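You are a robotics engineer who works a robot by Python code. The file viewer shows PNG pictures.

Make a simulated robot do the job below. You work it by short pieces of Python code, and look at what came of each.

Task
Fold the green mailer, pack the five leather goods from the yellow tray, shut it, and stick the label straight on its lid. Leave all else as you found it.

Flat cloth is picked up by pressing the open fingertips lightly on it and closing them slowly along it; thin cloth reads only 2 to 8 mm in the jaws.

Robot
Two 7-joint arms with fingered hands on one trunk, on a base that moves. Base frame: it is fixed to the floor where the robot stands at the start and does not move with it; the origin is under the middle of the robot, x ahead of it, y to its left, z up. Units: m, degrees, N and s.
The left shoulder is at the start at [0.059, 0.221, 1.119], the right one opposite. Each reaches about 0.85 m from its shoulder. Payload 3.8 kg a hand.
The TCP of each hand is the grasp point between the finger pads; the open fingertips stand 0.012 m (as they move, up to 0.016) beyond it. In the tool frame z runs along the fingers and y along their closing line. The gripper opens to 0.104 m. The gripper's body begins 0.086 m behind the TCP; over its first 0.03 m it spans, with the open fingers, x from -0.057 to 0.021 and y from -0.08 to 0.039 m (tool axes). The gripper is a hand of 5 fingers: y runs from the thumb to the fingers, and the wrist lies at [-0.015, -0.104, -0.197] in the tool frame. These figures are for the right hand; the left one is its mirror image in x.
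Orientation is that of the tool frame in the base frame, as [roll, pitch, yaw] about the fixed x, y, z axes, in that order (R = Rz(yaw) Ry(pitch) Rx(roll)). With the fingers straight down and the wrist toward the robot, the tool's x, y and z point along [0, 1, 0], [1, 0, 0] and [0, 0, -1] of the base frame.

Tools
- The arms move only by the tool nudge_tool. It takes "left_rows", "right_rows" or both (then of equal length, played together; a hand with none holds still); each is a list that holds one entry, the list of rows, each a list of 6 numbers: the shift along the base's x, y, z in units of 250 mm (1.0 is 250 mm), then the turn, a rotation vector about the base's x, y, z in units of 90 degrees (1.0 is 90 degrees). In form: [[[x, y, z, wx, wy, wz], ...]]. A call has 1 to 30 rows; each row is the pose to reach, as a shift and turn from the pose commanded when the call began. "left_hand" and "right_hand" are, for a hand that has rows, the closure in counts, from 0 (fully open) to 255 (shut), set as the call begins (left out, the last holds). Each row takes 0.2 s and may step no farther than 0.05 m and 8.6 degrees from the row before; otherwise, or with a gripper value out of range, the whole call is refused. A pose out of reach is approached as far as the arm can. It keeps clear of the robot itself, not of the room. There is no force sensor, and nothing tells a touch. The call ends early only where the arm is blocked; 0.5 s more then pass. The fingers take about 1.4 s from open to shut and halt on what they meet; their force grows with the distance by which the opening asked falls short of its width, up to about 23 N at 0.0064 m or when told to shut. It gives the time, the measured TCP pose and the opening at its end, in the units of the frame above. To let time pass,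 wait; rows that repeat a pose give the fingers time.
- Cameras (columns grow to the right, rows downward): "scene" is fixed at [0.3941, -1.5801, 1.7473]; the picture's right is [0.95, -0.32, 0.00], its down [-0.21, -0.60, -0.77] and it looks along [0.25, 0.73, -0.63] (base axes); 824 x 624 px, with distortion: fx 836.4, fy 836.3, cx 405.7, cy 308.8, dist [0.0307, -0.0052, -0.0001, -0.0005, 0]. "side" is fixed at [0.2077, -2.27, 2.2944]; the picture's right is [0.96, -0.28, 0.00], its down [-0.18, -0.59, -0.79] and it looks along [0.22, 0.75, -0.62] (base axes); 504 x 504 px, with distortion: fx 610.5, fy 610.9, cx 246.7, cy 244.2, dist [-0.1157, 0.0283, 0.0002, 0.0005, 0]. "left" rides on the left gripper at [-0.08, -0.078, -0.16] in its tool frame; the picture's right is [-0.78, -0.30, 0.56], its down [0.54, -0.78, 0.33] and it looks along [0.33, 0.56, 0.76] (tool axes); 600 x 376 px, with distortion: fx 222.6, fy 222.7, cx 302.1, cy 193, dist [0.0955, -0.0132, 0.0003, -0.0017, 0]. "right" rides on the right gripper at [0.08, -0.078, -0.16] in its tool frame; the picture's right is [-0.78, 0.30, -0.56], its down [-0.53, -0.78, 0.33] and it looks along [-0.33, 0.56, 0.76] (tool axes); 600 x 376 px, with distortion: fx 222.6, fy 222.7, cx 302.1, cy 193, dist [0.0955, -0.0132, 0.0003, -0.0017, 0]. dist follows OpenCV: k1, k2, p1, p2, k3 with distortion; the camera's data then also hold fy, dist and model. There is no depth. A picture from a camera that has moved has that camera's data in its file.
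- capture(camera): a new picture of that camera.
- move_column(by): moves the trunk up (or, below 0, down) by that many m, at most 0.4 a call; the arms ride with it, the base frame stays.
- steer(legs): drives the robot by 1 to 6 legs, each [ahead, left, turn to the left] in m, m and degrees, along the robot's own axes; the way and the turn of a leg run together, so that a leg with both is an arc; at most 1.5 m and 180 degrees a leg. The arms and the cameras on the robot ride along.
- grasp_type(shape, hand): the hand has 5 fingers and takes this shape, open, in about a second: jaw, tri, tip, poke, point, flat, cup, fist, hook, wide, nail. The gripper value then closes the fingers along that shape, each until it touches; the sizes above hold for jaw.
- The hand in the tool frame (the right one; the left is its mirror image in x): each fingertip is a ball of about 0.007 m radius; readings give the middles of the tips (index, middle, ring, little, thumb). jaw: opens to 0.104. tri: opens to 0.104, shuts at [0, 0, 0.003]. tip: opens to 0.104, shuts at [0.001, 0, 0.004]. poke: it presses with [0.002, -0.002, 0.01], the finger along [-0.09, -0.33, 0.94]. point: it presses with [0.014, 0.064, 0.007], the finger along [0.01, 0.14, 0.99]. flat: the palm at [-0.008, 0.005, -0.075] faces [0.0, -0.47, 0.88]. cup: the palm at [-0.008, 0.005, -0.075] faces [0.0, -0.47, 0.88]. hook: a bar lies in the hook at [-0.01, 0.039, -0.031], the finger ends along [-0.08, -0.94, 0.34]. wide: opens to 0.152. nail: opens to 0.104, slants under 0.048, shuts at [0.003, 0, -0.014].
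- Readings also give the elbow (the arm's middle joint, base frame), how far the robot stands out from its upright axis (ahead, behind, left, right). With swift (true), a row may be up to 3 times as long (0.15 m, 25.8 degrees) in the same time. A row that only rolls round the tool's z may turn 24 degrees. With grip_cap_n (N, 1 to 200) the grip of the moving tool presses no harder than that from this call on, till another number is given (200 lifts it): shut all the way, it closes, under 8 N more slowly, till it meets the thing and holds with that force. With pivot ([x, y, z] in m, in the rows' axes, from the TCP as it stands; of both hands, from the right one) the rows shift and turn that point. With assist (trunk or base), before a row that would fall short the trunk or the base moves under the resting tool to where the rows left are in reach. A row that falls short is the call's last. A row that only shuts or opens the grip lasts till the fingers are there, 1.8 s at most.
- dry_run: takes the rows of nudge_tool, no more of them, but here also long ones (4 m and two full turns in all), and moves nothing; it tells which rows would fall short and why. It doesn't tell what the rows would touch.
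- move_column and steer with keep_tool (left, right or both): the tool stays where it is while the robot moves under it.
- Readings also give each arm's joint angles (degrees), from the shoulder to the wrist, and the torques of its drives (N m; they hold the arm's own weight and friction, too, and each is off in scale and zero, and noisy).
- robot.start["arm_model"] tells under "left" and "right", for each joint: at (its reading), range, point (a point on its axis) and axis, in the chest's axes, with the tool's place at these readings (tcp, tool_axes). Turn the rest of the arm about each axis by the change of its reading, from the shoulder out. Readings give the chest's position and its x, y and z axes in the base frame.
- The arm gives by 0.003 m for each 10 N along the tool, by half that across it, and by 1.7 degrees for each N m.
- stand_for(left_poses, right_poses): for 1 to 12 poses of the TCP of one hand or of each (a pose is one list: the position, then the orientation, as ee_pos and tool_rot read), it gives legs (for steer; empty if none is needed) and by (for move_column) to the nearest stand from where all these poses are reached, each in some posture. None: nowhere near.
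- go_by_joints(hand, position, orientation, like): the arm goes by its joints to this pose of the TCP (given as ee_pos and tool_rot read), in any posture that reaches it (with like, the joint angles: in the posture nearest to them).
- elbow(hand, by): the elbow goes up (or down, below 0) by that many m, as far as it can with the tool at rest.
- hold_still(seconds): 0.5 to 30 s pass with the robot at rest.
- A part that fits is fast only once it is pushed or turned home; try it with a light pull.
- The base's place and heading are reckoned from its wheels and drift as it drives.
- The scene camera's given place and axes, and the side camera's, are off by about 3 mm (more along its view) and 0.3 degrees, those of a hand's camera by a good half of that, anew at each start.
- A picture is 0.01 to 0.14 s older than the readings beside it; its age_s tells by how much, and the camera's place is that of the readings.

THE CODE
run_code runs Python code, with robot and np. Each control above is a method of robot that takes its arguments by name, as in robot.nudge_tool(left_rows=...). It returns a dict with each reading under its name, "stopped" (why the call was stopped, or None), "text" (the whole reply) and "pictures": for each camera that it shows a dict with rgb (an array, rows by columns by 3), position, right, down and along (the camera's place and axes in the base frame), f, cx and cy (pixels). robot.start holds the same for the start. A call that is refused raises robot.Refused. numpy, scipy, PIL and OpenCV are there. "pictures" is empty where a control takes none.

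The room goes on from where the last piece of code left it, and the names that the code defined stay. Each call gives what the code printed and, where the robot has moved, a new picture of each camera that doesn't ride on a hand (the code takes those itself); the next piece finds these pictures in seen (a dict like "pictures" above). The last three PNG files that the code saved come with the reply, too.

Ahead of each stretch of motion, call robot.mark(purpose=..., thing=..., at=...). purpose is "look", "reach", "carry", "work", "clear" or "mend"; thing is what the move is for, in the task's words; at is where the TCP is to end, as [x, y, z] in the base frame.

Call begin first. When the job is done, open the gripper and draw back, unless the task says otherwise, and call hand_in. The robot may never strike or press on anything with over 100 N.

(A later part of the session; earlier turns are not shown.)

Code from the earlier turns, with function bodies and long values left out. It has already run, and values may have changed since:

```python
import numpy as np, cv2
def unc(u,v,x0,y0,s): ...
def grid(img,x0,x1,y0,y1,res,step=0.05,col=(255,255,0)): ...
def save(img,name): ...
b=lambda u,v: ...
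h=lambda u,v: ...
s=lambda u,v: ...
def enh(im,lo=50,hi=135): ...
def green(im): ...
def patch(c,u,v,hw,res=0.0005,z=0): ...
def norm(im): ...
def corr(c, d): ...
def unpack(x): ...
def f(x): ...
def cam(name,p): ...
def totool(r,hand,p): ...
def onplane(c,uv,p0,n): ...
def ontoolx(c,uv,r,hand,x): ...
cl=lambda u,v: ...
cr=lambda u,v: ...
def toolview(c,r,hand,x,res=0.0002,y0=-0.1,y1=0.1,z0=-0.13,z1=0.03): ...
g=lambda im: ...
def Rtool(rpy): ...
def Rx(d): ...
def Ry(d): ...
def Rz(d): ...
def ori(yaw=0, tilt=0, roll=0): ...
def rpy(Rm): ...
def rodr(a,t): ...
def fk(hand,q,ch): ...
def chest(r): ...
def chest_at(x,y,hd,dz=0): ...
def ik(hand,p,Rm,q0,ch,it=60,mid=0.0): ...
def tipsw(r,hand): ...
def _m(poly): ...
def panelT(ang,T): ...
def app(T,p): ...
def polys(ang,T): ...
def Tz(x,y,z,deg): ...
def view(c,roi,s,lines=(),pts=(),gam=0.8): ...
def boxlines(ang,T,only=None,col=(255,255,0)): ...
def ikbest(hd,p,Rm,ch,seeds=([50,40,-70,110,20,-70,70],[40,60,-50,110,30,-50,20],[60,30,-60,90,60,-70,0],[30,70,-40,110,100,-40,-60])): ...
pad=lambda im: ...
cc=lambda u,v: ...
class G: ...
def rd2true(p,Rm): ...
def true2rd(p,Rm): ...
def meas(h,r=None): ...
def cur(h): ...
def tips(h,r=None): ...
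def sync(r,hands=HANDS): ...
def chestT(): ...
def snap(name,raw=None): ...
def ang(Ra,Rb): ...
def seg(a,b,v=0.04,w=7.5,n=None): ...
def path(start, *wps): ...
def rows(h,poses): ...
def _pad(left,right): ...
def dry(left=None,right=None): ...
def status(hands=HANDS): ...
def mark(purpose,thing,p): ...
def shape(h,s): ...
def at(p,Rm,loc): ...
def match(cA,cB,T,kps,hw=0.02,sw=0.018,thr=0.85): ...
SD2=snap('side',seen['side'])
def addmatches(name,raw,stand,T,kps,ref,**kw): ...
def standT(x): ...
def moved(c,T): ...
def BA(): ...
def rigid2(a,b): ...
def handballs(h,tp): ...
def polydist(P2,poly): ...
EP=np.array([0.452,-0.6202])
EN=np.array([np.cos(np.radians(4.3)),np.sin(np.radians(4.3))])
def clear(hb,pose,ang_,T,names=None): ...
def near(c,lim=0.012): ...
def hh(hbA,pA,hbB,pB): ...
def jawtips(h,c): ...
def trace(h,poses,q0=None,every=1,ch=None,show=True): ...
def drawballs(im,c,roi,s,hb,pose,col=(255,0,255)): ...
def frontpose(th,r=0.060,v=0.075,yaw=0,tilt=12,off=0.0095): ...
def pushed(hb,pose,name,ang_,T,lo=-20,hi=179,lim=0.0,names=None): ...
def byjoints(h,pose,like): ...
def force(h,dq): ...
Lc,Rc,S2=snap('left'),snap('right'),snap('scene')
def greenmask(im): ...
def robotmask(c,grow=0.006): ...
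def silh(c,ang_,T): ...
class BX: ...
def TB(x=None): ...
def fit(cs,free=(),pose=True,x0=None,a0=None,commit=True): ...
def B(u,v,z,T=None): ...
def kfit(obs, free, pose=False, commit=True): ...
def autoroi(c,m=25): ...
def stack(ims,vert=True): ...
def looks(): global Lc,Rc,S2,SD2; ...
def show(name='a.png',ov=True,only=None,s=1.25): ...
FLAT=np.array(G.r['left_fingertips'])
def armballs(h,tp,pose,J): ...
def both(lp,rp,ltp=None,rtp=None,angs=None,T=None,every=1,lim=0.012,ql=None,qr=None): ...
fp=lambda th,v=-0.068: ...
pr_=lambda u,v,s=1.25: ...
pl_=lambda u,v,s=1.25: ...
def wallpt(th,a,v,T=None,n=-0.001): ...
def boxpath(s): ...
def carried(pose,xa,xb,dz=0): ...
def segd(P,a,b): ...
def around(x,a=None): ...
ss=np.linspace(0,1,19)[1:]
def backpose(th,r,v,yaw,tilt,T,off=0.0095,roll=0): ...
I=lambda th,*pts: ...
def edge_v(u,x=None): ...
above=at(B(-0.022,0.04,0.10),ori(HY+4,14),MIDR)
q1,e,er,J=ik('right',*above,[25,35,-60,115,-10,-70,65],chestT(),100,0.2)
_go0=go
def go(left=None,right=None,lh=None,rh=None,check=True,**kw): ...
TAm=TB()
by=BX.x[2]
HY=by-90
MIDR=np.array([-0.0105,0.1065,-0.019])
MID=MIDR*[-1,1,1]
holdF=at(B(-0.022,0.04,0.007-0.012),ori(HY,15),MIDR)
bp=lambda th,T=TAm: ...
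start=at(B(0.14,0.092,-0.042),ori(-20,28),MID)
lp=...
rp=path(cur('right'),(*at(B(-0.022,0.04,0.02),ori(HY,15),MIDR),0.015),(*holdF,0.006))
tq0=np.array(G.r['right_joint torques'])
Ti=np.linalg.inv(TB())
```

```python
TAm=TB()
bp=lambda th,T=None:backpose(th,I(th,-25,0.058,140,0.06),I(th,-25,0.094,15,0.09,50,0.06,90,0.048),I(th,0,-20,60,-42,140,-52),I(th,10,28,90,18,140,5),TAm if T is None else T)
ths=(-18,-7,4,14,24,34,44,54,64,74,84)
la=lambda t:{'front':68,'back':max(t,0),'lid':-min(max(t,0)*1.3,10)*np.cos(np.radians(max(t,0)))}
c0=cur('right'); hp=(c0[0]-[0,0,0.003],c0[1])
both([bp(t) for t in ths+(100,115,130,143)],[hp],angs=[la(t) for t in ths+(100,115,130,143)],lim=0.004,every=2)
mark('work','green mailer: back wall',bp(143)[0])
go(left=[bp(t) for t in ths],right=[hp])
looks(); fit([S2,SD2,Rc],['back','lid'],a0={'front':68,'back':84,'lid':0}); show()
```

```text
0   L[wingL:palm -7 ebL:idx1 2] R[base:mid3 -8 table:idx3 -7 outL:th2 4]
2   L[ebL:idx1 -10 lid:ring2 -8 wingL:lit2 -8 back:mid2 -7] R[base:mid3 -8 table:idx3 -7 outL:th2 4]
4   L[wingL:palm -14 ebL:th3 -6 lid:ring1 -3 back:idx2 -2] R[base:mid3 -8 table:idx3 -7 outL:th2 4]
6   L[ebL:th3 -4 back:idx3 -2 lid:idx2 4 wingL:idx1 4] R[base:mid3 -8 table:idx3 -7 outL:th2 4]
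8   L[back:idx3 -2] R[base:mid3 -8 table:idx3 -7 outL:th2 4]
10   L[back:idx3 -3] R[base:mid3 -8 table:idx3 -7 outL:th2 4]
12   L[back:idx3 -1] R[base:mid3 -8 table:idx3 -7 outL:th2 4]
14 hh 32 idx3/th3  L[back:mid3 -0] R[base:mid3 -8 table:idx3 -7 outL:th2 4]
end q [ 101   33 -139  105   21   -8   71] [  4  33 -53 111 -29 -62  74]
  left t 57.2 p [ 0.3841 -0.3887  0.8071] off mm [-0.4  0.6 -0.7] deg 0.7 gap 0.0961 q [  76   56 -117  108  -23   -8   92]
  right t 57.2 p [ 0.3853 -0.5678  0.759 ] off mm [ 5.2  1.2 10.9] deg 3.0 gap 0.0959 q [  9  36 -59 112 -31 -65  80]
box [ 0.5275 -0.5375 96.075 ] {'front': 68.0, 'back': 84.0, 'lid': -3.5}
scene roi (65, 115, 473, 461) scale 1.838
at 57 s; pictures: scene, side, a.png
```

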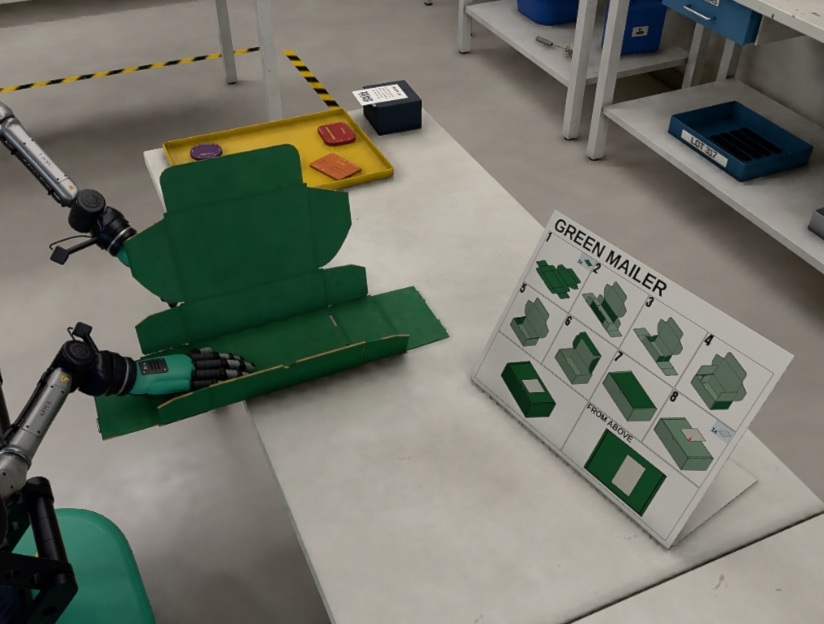

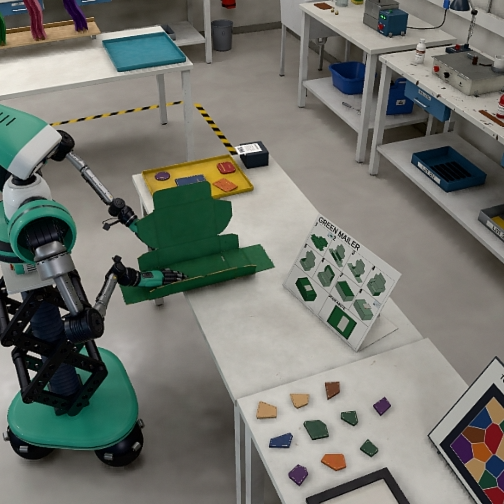

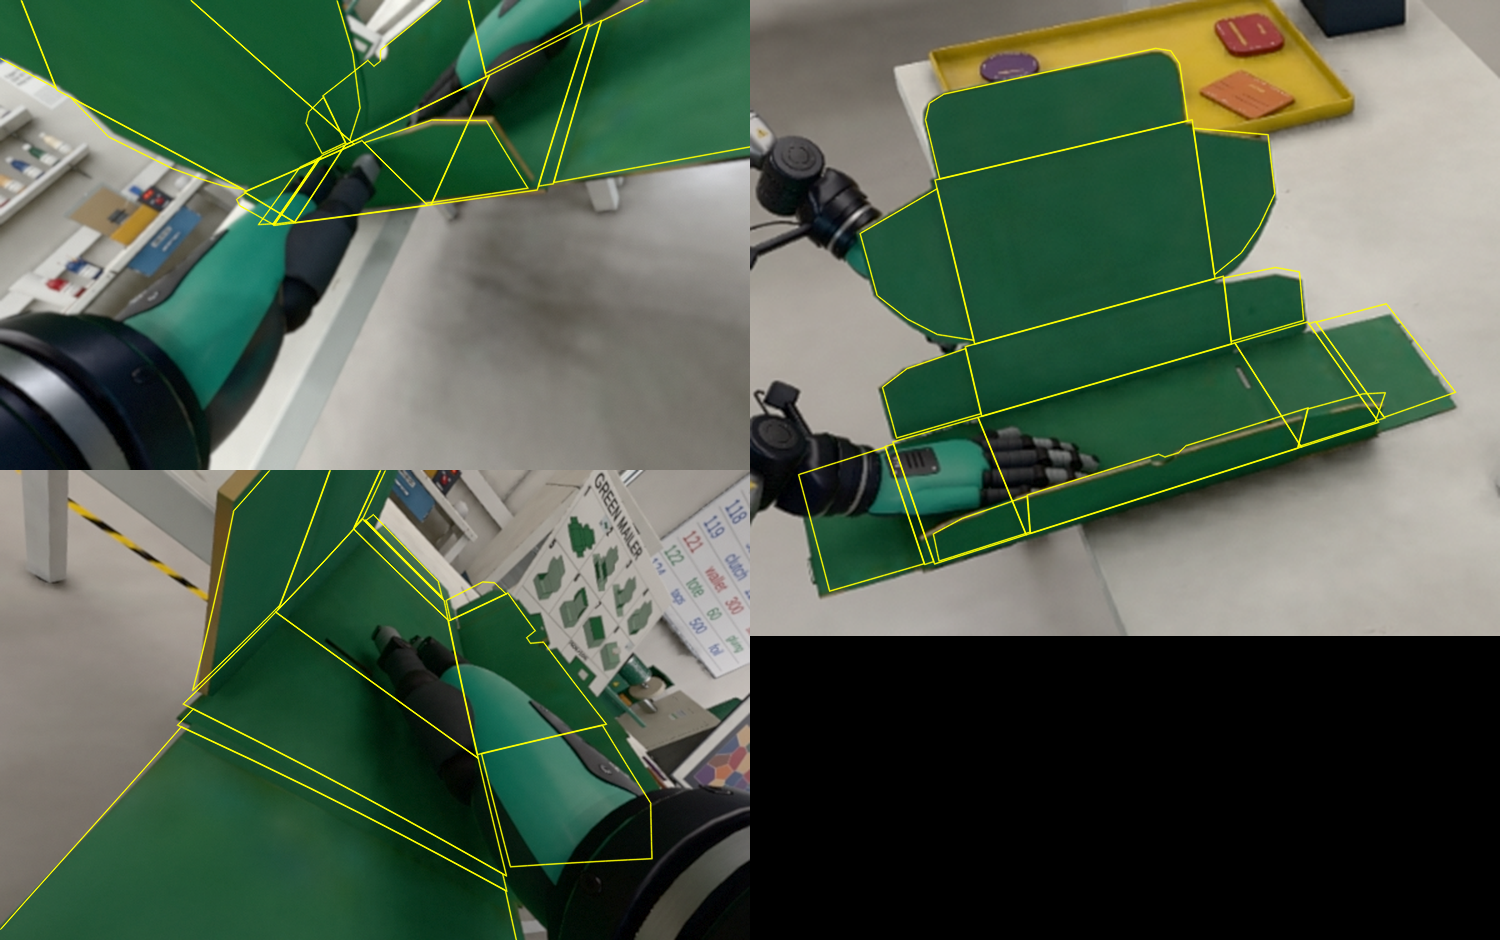

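```python
Ti=np.linalg.inv(TB()); print(np.round(app(Ti,tips('right')),4),G.r['right_fingertips']); print(np.round(app(Ti,tips('left')),4))
print(force('right',np.array(G.r['right_joint torques'])-tq0))
save(stack([view(S2,(80,250,470,450),3.6,gam=0.6),view(SD2,(110,220,290,315),7.8,gam=0.6)]),'a.png')
```

```text
[[-0.0053  0.0615  0.0066]
 [-0.0269  0.051   0.0077]
 [-0.0484  0.0604  0.0076]
 [-0.0711  0.0845  0.0138]
 [ 0.0255  0.1049  0.0181]] [[0.0108, 0.0942, -0.0217], [-0.0107, 0.1048, -0.0194], [-0.0323, 0.0961, -0.0221], [-0.0553, 0.0753, -0.0354], [0.041, 0.0561, -0.0461]]
[[0.0935 0.0825 0.0561]
 [0.0964 0.0581 0.0617]
 [0.1178 0.0478 0.0585]
 [0.1517 0.0453 0.0638]
 [0.1072 0.1328 0.0667]]
[ 2.4511 -6.945  20.833 ]
at 57 s; pictures: a.png
```

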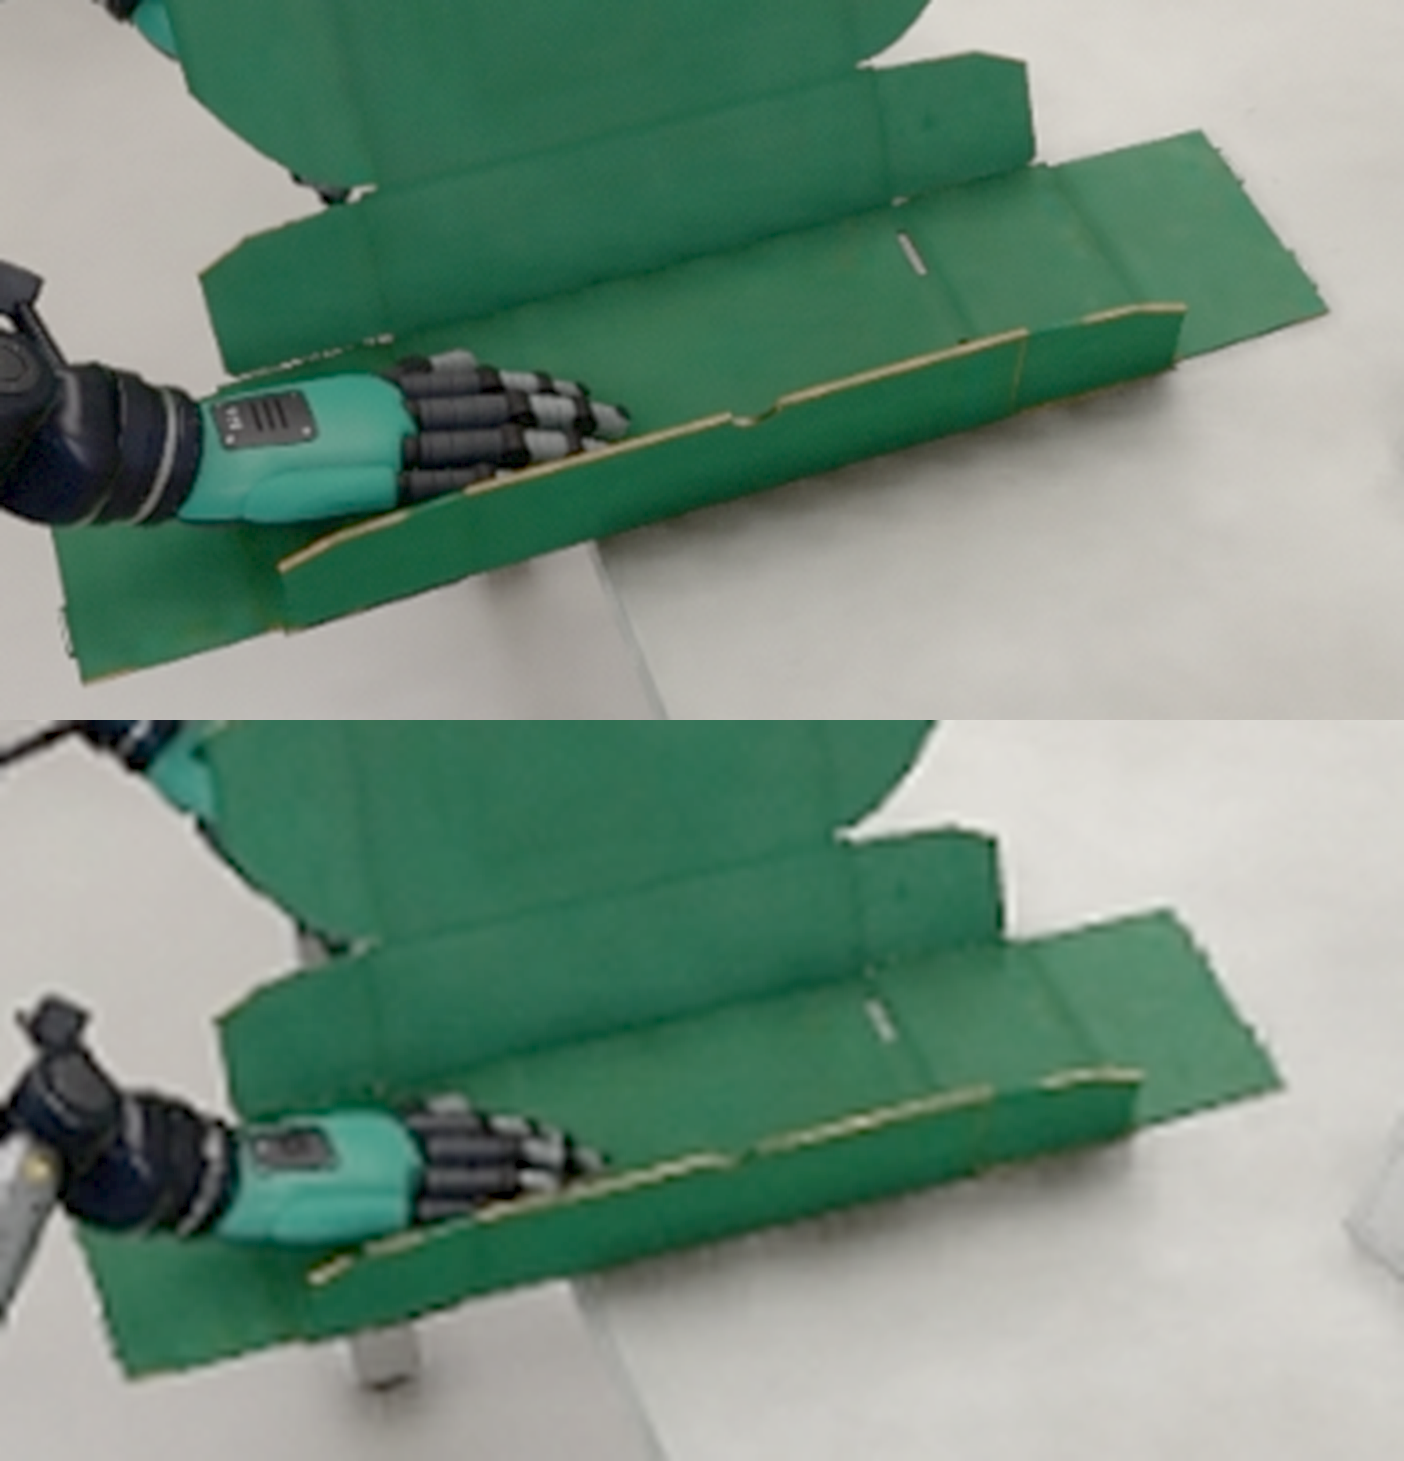

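```python
k_=lambda u,v:unc(u,v,80,250,3.6)
kfit([(S2,'inR',(0.075,-0.286),k_(1200,131)),(S2,'inR',(-0.075,-0.286),k_(1327,310)),(S2,'inL',(-0.075,0.286),k_(84,682)),(S2,'base',(0.043,-0.119),k_(912,253)),(S2,'ebR',(0.141,-0.199),k_(1025,62)),(S2,'ebL',(0.141,0.199),k_(200,274)),(S2,'efR',(-0.141,-0.199),k_(1186,307)),(S2,'efL',(-0.141,0.199),k_(280,570))],['back','front'],pose=True)
TAm=TB()
ths=(96,108,119,129,137,143)
both([bp(t) for t in ths],None,angs=[la(t) for t in ths],lim=0.004,every=5)
go(left=[bp(t) for t in ths])
looks(); Ti=np.linalg.inv(TB()); t=app(Ti,tips('left')); print([round(np.degrees(np.arctan2(p[2],p[0]-0.082)+np.arcsin(0.009/np.hypot(p[2],p[0]-0.082)))) for p in t])
fit([S2,SD2],['back','lid'],pose=False,a0={'front':68,'back':138,'lid':3}); show()
```

```text
box [ 0.5225 -0.5482 94.3734] {'front': 69.5, 'back': 79.9, 'lid': -3.5} res [ 0.1 -0.   0.7  0.  -0.7 -0.5 -0.1  0.3 -0.1 -0.1 -0.6  0.3 -0.3 -0.   0.9 -0.1]
0   L[back:idx3 -3] R[base:idx2 -8 table:idx2 -8 outL:th2 1]
5 hh 36 idx3/th3  L[back:idx3 1] R[base:idx2 -8 table:idx2 -8 outL:th2 1]
end q [ 102   31 -140  104   17   -8   76] [  7  35 -56 111 -29 -63  76]
  left t 59.1 p [ 0.3975 -0.4386  0.8212] off mm [-1.5 -2.3  3.7] deg 0.7 gap 0.0 q [ 104   30 -142  105    0   -8   95]
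[138, 139, 124, 91, 118]
box [ 0.5225 -0.5482 94.3734] {'front': 68.0, 'back': 131.5, 'lid': 27.5}
scene roi (63, 260, 473, 463) scale 1.829
at 59 s; pictures: scene, side, a.png
```

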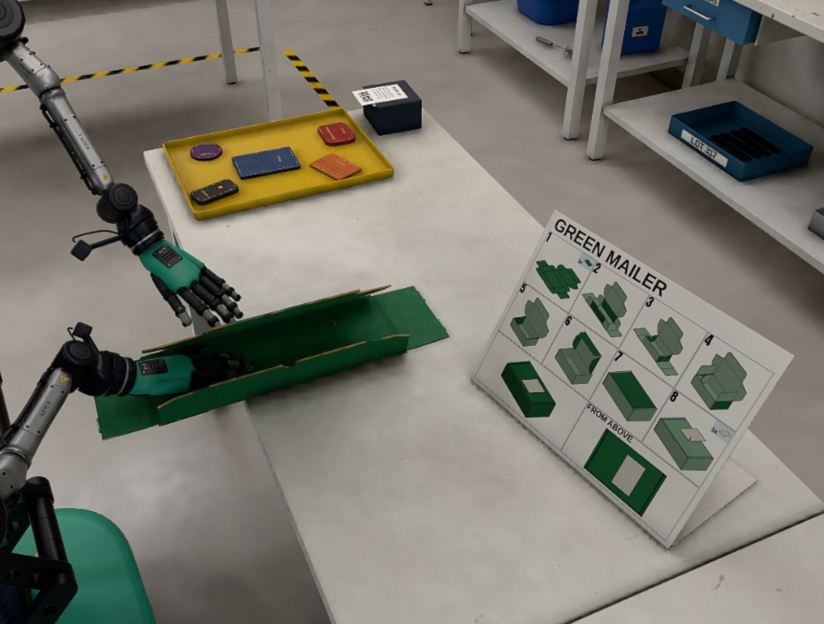

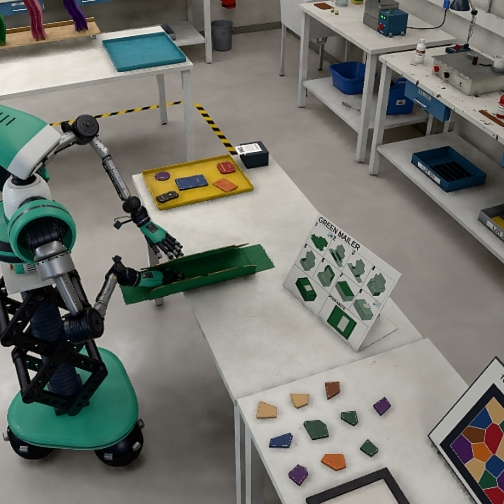

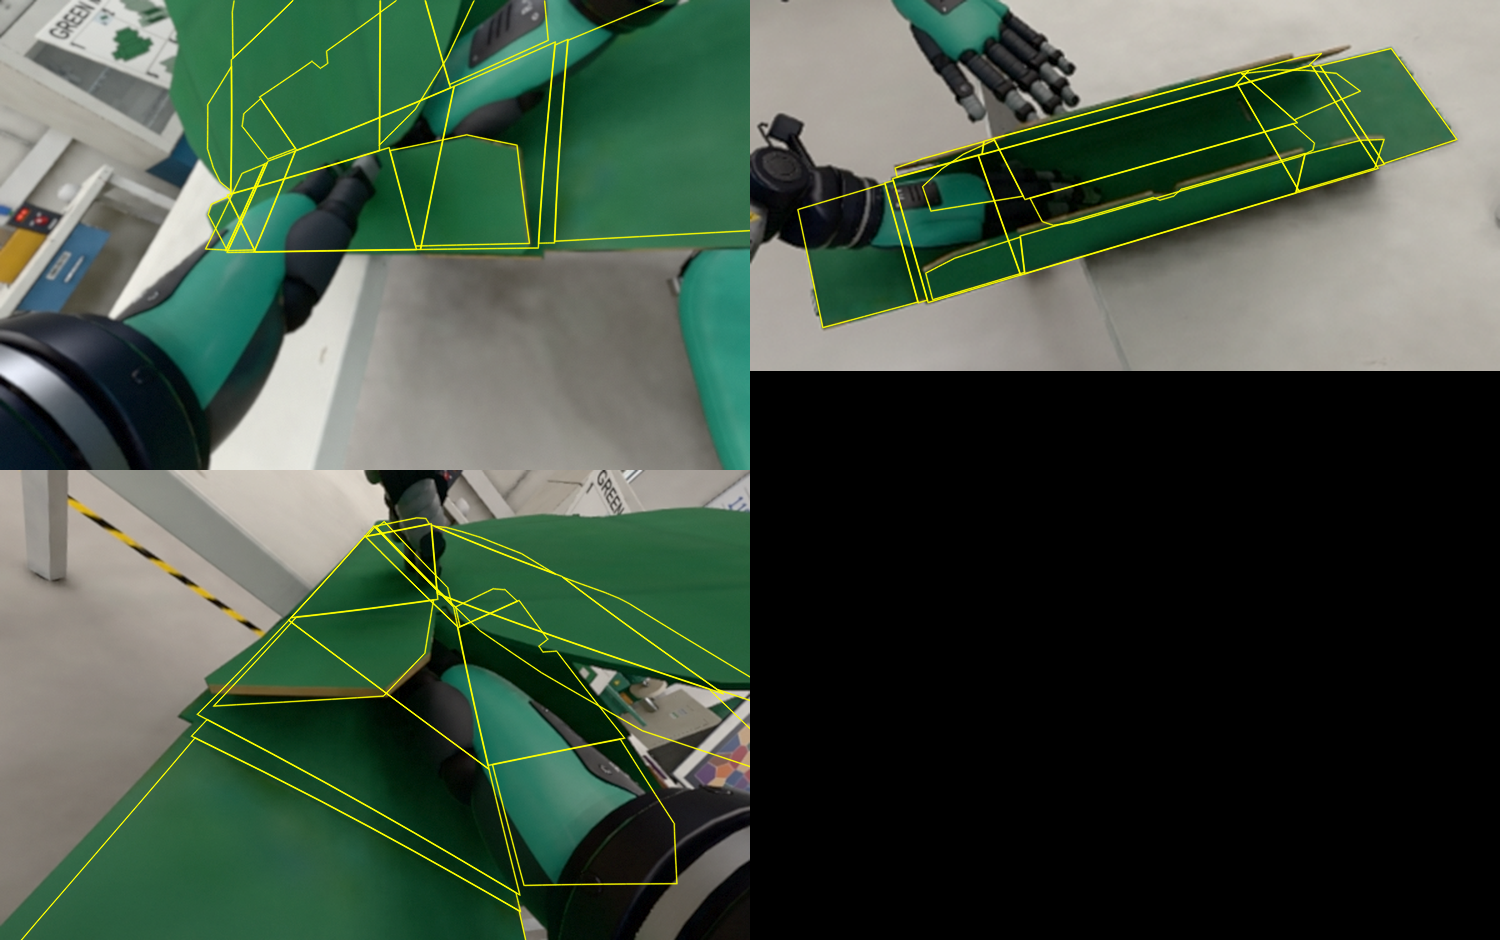

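```python
BX.a={'front':69,'back':62,'lid':0}
ths=(128,110,92,76,62,50)
lp=[bp(t) for t in ths]; lp=path(cur('left'),*[(*p,0.03,8) for p in lp],(*at(B(0.16,0.15,0.035),ori(-30,20),MID),0.035),at(B(0.22,0.22,0.08),ori(-22,12),MID))
both(lp,None,angs=[la(t) for t in ths[:4]]+[BX.a],lim=0.01,every=2)
mark('clear','green mailer: back wall',lp[-1][0])
go(left=lp)
looks(); fit([S2,SD2],['back','lid','front'],pose=False); show()
```

```text
0   L[] R[base:idx2 -8 table:idx3 -8 outL:th2 3]
2   L[] R[base:idx2 -8 table:idx3 -8 outL:th2 3]
4   L[] R[base:idx2 -8 table:idx3 -8 outL:th2 3]
6   L[] R[base:idx2 -8 table:idx3 -8 outL:th2 3]
8   L[ IKERR 0.009 1 j4 lim] R[base:idx2 -8 table:idx3 -8 outL:th2 3]
end q [ 20  92 -81 143 -36 -31  92] [  6  34 -55 111 -29 -63  75]
DRY: left hand would fall short: row 9 (row 9: joint 4 at its end (1 is at the shoulder); short by 0.011 m and 1.0 degrees; the last pose is in reach with the trunk moved by 0.05 m; with assist the robot looks for a place from which the rows are in reach)
left fingertips at the last pose, as now bent (base frame): [[0.267, -0.374, 0.888], [0.286, -0.355, 0.883], [0.285, -0.333, 0.886], [0.272, -0.303, 0.895], [0.216, -0.383, 0.901]]
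Traceback (most recent call last):
  File "code43", line 7, in <module>
    go(left=lp)
    ~~^^^^^^^^^
  File "code38", line 10, in go
    if 'every row is in reach' not in t or 'short' in t: print('DRY:',t[:900]); raise RuntimeError('not moved')
                                                                                ^^^^^^^^^^^^^^^^^^^^^^^^^^^^^^^
RuntimeError: not moved
at 59 s; pictures: scene, side
```

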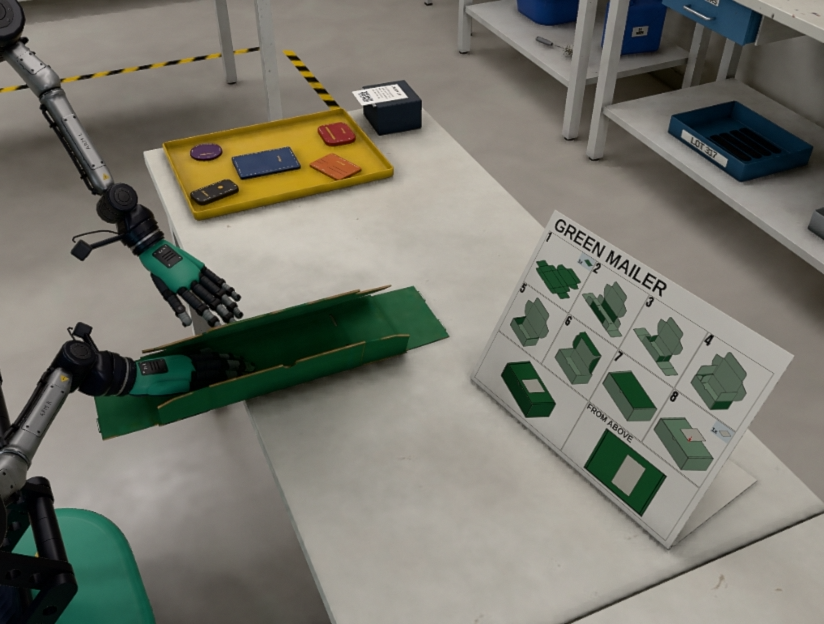

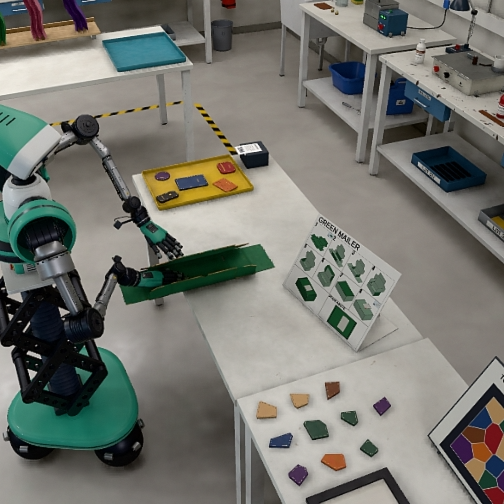

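```python
lp=[bp(t) for t in ths[:5]]; lp=path(cur('left'),*[(*p,0.03,8) for p in lp],(*at(B(0.18,0.08,0.04),ori(-42,18),MID),0.035),at(B(0.35,0.11,0.09),ori(-35,0),MID))
both(lp,None,angs=[la(t) for t in ths[:4]]+[BX.a],lim=0.01,every=3)
mark('clear','green mailer: back wall',lp[-1][0])
go(left=lp)
looks(); fit([S2,SD2],['back','lid'],pose=False); show()
```

```text
0   L[] R[base:idx2 -8 table:idx3 -8 outL:th2 3]
3   L[] R[base:idx2 -8 table:idx3 -8 outL:th2 3]
6   L[ j3 lim] R[base:idx2 -8 table:idx3 -8 outL:th2 3]
9   L[] R[base:idx2 -8 table:idx3 -8 outL:th2 3]
end q [  90   94 -115  117  -82   31  147] [  6  34 -54 111 -29 -63  75]
  left t 64.0 p [ 0.2909 -0.1559  0.8743] off mm [-1.9 -0.8  1.3] deg 0.3 gap 0.0961 q [ 54  95 -81 118 102 -29 -35]
box [ 0.5225 -0.5482 94.3734] {'front': 69.0, 'back': 62.0, 'lid': -0.5}
scene roi (63, 110, 473, 463) scale 1.829
at 64 s; pictures: scene, side, a.png
```

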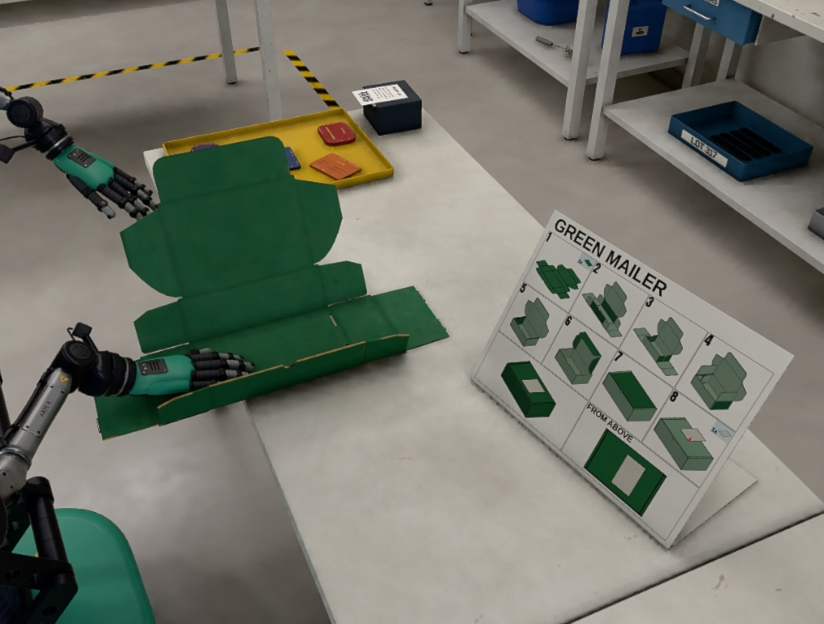

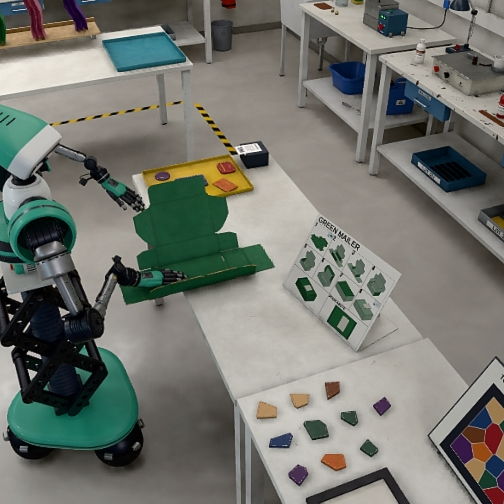

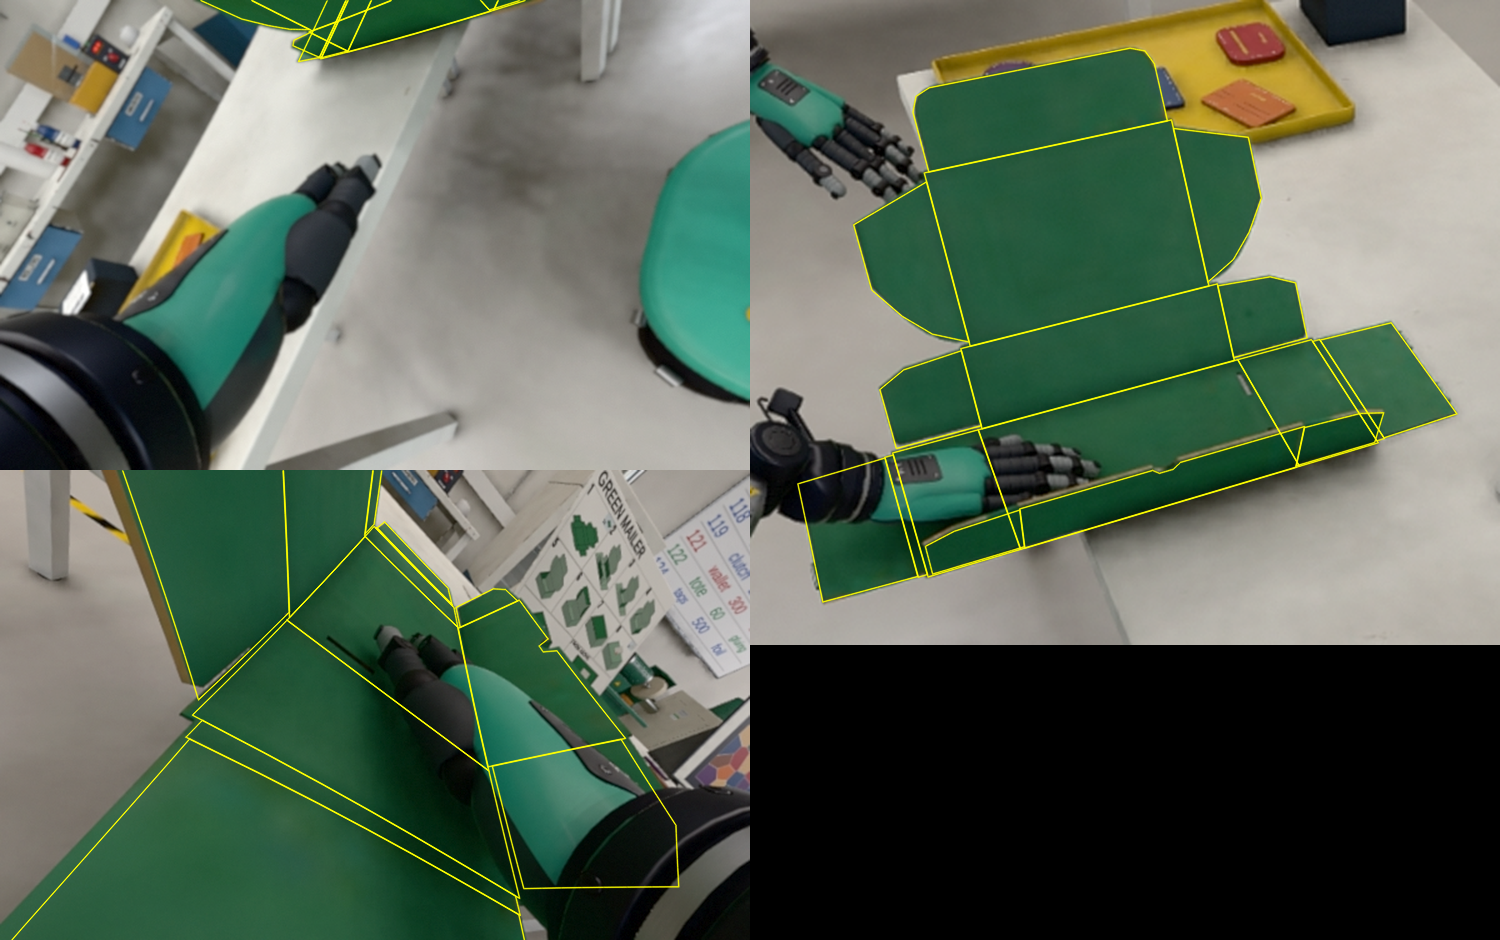

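```python
by=BX.x[2]; x0=BX.x.copy(); TF=np.array([0.499,-0.53,4.3])
pin=(wallpt(72,0.038,-0.045),ori(by,9)); zt=pin[1][:,2]
c0=cur('right')
r1=path(c0,(c0[0]+[0,0,0.07],c0[1],0.025),(B(-0.075,0.03,0.125),ori(55,2),0.04,8),(pin[0]-zt*0.075,ori(by,6),0.04,8))
r2=path(r1[-1],(*pin,0.018))
bpth=lambda s:np.array([np.interp(s,[0,0.5,1],[x0[0],0.505,TF[0]]),np.interp(s,[0,0.5,1],[x0[1],-0.53,TF[1]]),np.interp(s,[0,1],[x0[2],TF[2]])])
turn=[carried(pin,x0,bpth(s)) for s in ss]; print([around(bpth(s))[0] for s in ss[::2]])
both(None,r1,every=3); _=trace('right',r1+r2+turn,every=3)
print(len(r1)); dry(right=r1+r2+turn)
```

```text
[np.float64(0.079), np.float64(0.046), np.float64(0.052), np.float64(0.061), np.float64(0.06), np.float64(0.067), np.float64(0.109), np.float64(0.101), np.float64(0.106)]
0   L[] R[base:mid3 9 table:mid3 11]
3   L[] R[]
6   L[] R[]
9   L[] R[]
12   L[] R[]
14   L[] R[]
end q [ 46  94 -72 117 101 -29 -34] [ 61  35 -49  55  99 -80 -78]
0 [ 10  37 -57 116 -25 -67  76] err 0.000 0.0 elb [ 0.11 -0.9   0.98] wr [ 0.23 -0.6   0.94]
3 [ 14  43 -52 125 -10 -67  63] err 0.000 0.0 elb [ 0.13 -0.93  1.01] wr [ 0.26 -0.62  1.  ]
6 [ 31  56 -49 121  32 -54  33] err 0.000 0.0 elb [ 0.17 -0.96  1.07] wr [ 0.35 -0.69  1.07]
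9 [ 47  55 -51 104  73 -56 -11] err 0.000 0.0 elb [ 0.21 -0.95  1.11] wr [ 0.45 -0.73  1.12]
12 [ 53  45 -49  79  94 -67 -53] err 0.000 0.0 elb [ 0.25 -0.91  1.1 ] wr [ 0.54 -0.76  1.11]
15 [ 60  34 -49  53  99 -79 -80] err 0.000 0.0 elb [ 0.28 -0.86  1.1 ] wr [ 0.6  -0.77  1.08]
18 [ 58  29 -48  46  99 -77 -87] err 0.000 0.0 elb [ 0.28 -0.84  1.09] wr [ 0.6  -0.77  1.03]
21 [ 47  37 -44  63  97 -66 -73] err 0.000 0.0 elb [ 0.25 -0.88  1.06] wr [ 0.56 -0.78  1.02]
24 [ 36  47 -43  85  88 -51 -50] err 0.000 0.0 elb [ 0.2  -0.93  1.06] wr [ 0.49 -0.77  1.02]
27 [ 28  54 -44 102  67 -40 -17] err 0.000 0.0 elb [ 0.17 -0.96  1.06] wr [ 0.42 -0.75  1.02]
30 [ 18  53 -40 114  37 -43  18] err 0.000 0.0 elb [ 0.14 -0.96  1.05] wr [ 0.36 -0.72  1.02]
33 [ 10  46 -36 121  13 -56  39] err 0.000 0.0 elb [ 0.12 -0.94  1.02] wr [ 0.32 -0.68  1.02]
36 [  7  35 -39 123  -6 -71  52] err 0.000 0.0 elb [ 0.1  -0.9   0.98] wr [ 0.28 -0.63  1.02]
37 [  7  31 -40 123 -11 -76  55] err 0.000 0.0 elb [ 0.1  -0.88  0.97] wr [ 0.28 -0.61  1.02]
15
dry: every row is in reach
right fingertips at the last pose, as now bent (base frame): [[0.498, -0.572, 0.875], [0.51, -0.595, 0.873], [0.503, -0.617, 0.876], [0.481, -0.641, 0.884], [0.454, -0.548, 0.892]]
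at 64 s; pictures: scene, side
```

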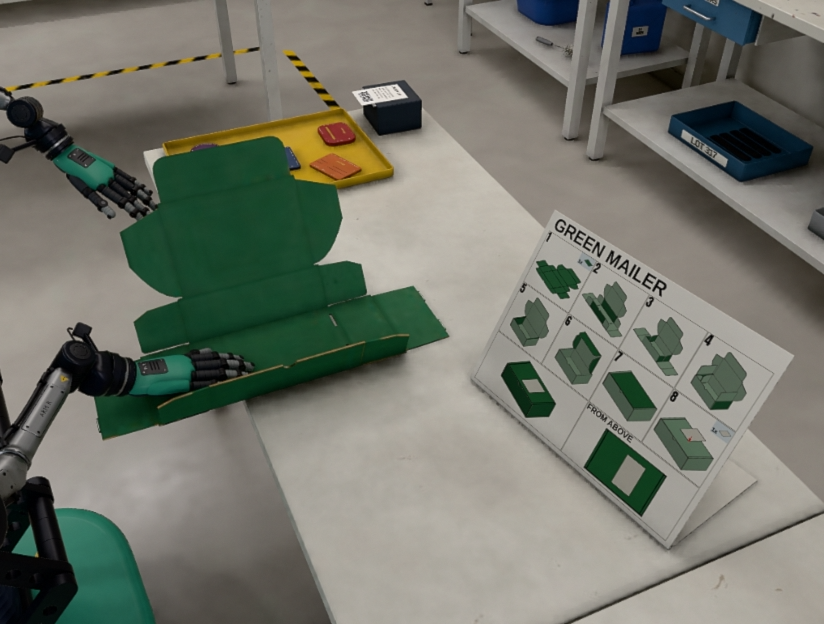

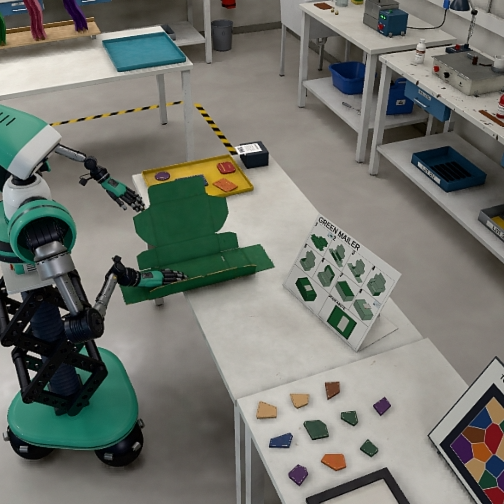

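```python
mark('reach','green mailer: front wall',pin[0])
go(right=r1); shape('right','jaw')
go(right=seg(cur('right'),pin,n=4)+[pin]*3,rh=255); print(G.r['right_fingertips'])
looks(); fit([S2,SD2],[]); x0=BX.x.copy()
turn=[carried(pin,x0,bpth(s),dz=min(s*10,1)*0.002) for s in ss]
mark('carry','green mailer',turn[-1][0])
go(right=turn)
looks(); fit([S2,SD2,Lc],[],x0=TF+[0,0,6]); fit([S2,SD2,Lc],['back']); show()
```

```text
right t 67.6 p [ 0.5759 -0.6497  0.9125] off mm [0.5 1.1 0.6] deg 0.1 gap 0.0959 q [ 61  35 -49  57  99 -80 -77]
right jaw None [[0.0062, 0.0596, 0.003], [-0.0104, 0.0604, 0.0031], [-0.0276, 0.0626, -0.0002], [-0.0441, 0.0603, -0.0209], [0.0071, -0.0538, 0.0028]]
  right t 70.4 p [ 0.5751 -0.6389  0.8366] off mm [ 0.5  0.2 -1.2] deg 0.6 gap 0.0483 q [ 57  28 -48  44  99 -76 -89]
[[0.0063, 0.0315, 0.0037], [-0.0111, 0.0323, 0.0034], [-0.0269, 0.032, -0.0003], [-0.043, 0.0364, -0.0112], [0.0003, -0.0308, 0.0026]]
box [ 0.512  -0.5437 92.6234] {'front': 69.0, 'back': 62.0, 'lid': -0.5}
  right t 74.6 p [ 0.4062 -0.5938  0.8385] off mm [ 0.8  1.6 -1.3] deg 0.2 gap 0.0027 q [ 10  39 -44 125  -7 -74  60]
box [ 0.482 -0.535 18.   ] {'front': 69.0, 'back': 62.0, 'lid': -0.5}
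box [ 0.4795 -0.5365 17.825 ] {'front': 69.0, 'back': 59.0, 'lid': -0.5}
scene roi (106, 123, 429, 513) scale 2.322
at 75 s; pictures: scene, side, a.png
```

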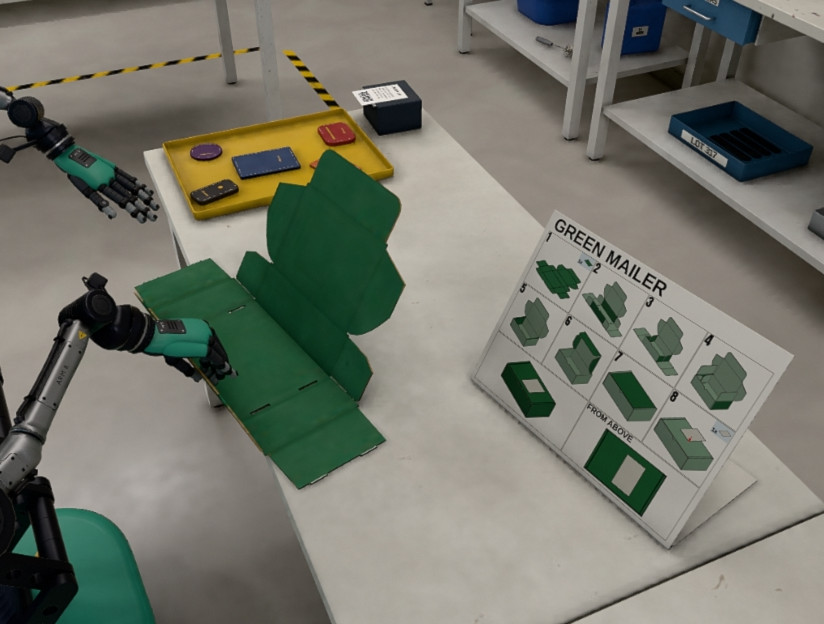

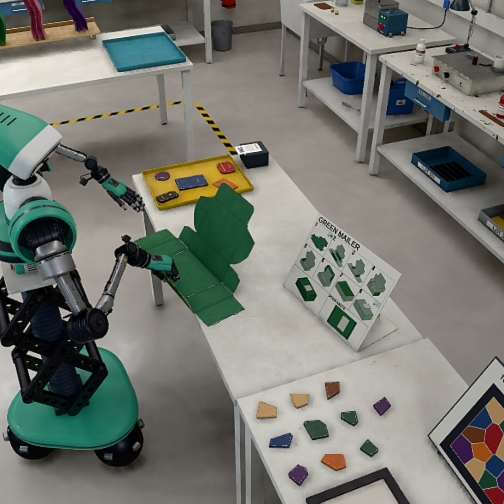

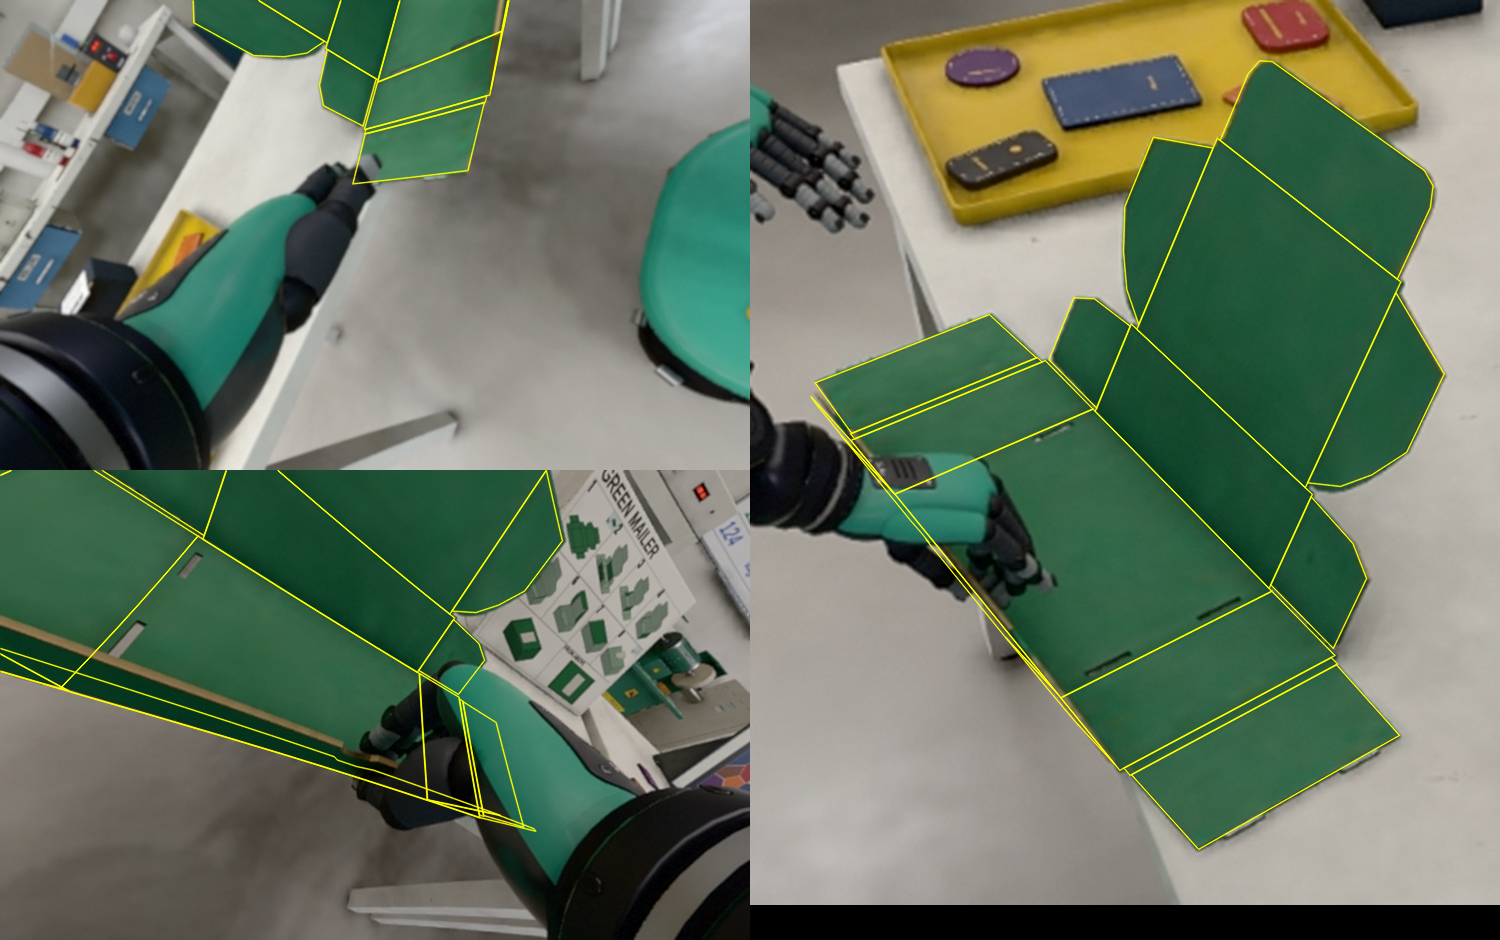

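```python
x0=BX.x.copy(); c0=cur('right'); xb=np.array([0.496,-0.532,6.0])
tn=[carried(c0,x0,x0+(xb-x0)*s) for s in (0.33,0.66,1)]
mark('carry','green mailer',tn[-1][0])
go(right=tn)
looks(); fit([S2,SD2,Lc],['back'],x0=xb)
def edge_u(v,x=None):
    T=TB(x); p0=app(T,[0,v,0])[:2]; return -((p0-EP)@EN)/(T[:2,0]@EN)
print(edge_u(0.19),edge_u(-0.19)); print(np.round(app(np.linalg.inv(TB()),tips('right')),4))
```

```text
right t 75.7 p [ 0.4117 -0.5727  0.8396] off mm [ 0.3  1.8 -0.2] deg 0.4 gap 0.0026 q [ 13  28 -46 120 -16 -86  65]
box [ 0.494 -0.531  7.225] {'front': 69.0, 'back': 58.0, 'lid': -0.5}
-0.03892513555513172 -0.05834134057783297
[[-0.0839 -0.0243  0.0357]
 [-0.0835 -0.0418  0.035 ]
 [-0.0842 -0.0593  0.0395]
 [-0.0595 -0.0805  0.0551]
 [-0.0966 -0.0287  0.0341]]
at 76 s; pictures: scene, side
```

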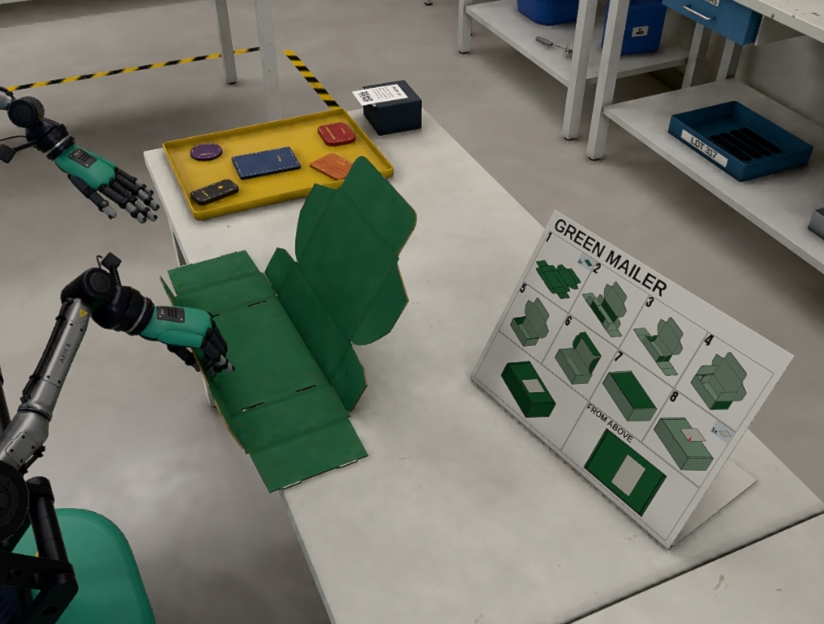

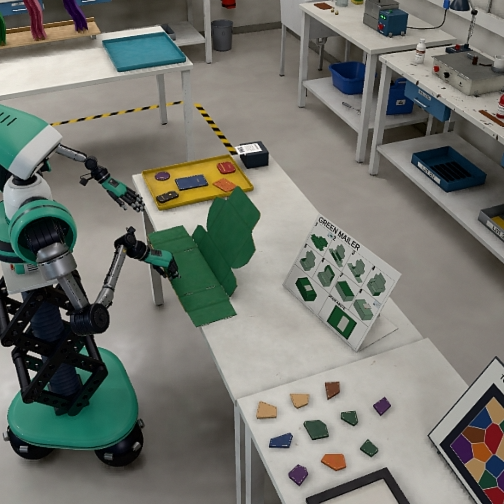

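```python
by=BX.x[2]; c0=cur('right'); zt=c0[1][:,2]
hR=(B(0.005,-0.06,0.0055),ori(72,-1))
rp=[c0]*3+path(c0,(c0[0]-zt*0.07,ori(by+3,6),0.025),(B(-0.03,-0.06,0.115),ori(45,0),0.04,8),(B(0.005,-0.06,0.09),hR[1],0.04,8),(hR[0]+[0,0,0.03],hR[1],0.025))
both(None,rp,rtp=jawtips('right',0),every=2)
mark('reach','green mailer',hR[0])
go(right=rp,rh=0)
shape('left','point')
looks(); fit([S2,SD2,Lc],['back']); print(edge_u(0.19),edge_u(-0.19))
go(right=path(cur('right'),(hR[0]+[0,0,0.008],hR[1],0.012),(*hR,0.005)))
print(G.r['left_fingertips'],G.r['right_fingertips'])
looks(); fit([S2,SD2,Lc],['back','front']); show()
```

```text
0   L[] R[]
2   L[] R[]
4   L[] R[]
6   L[] R[]
8   L[] R[]
10   L[] R[]
12   L[] R[]
14   L[] R[]
15   L[] R[]
end q [ 46  95 -72 117 101 -28 -35] [ 39  37 -44  87  70 -62 -36]
  right t 84.3 p [ 0.5044 -0.5874  0.8364] off mm [-2.1  2.5 -1.1] deg 0.3 gap 0.096 q [ 37  35 -40  87  67 -64 -37]
left point None [[-0.0136, 0.0651, -0.0025], [0.01, -0.0081, -0.0522], [0.0249, -0.0099, -0.0596], [0.038, -0.0098, -0.0622], [-0.0185, 0.0328, -0.0272]]
box [ 0.494 -0.531  7.225] {'front': 69.0, 'back': 58.0, 'lid': -0.5}
-0.03892513555513172 -0.05834134057783297
  right t 88.4 p [ 0.5065 -0.5874  0.8125] off mm [0.  2.5 5. ] deg 1.3 gap 0.0952 q [ 36  34 -40  84  67 -61 -40]
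[[-0.0137, 0.063, -0.0002], [0.0098, -0.0064, -0.0571], [0.0249, -0.0097, -0.0631], [0.0363, -0.0101, -0.067], [-0.0179, 0.0309, -0.0279]] [[0.0062, 0.0565, 0.0032], [-0.0105, 0.0598, 0.0029], [-0.0267, 0.0598, 0.0001], [-0.0428, 0.0568, -0.0184], [0.0002, -0.0591, 0.0007]]
box [ 0.4935 -0.5315  7.225 ] {'front': 72.5, 'back': 58.0, 'lid': -0.5}
scene roi (134, 130, 439, 517) scale 2.429
at 89 s; pictures: scene, side, a.png
```

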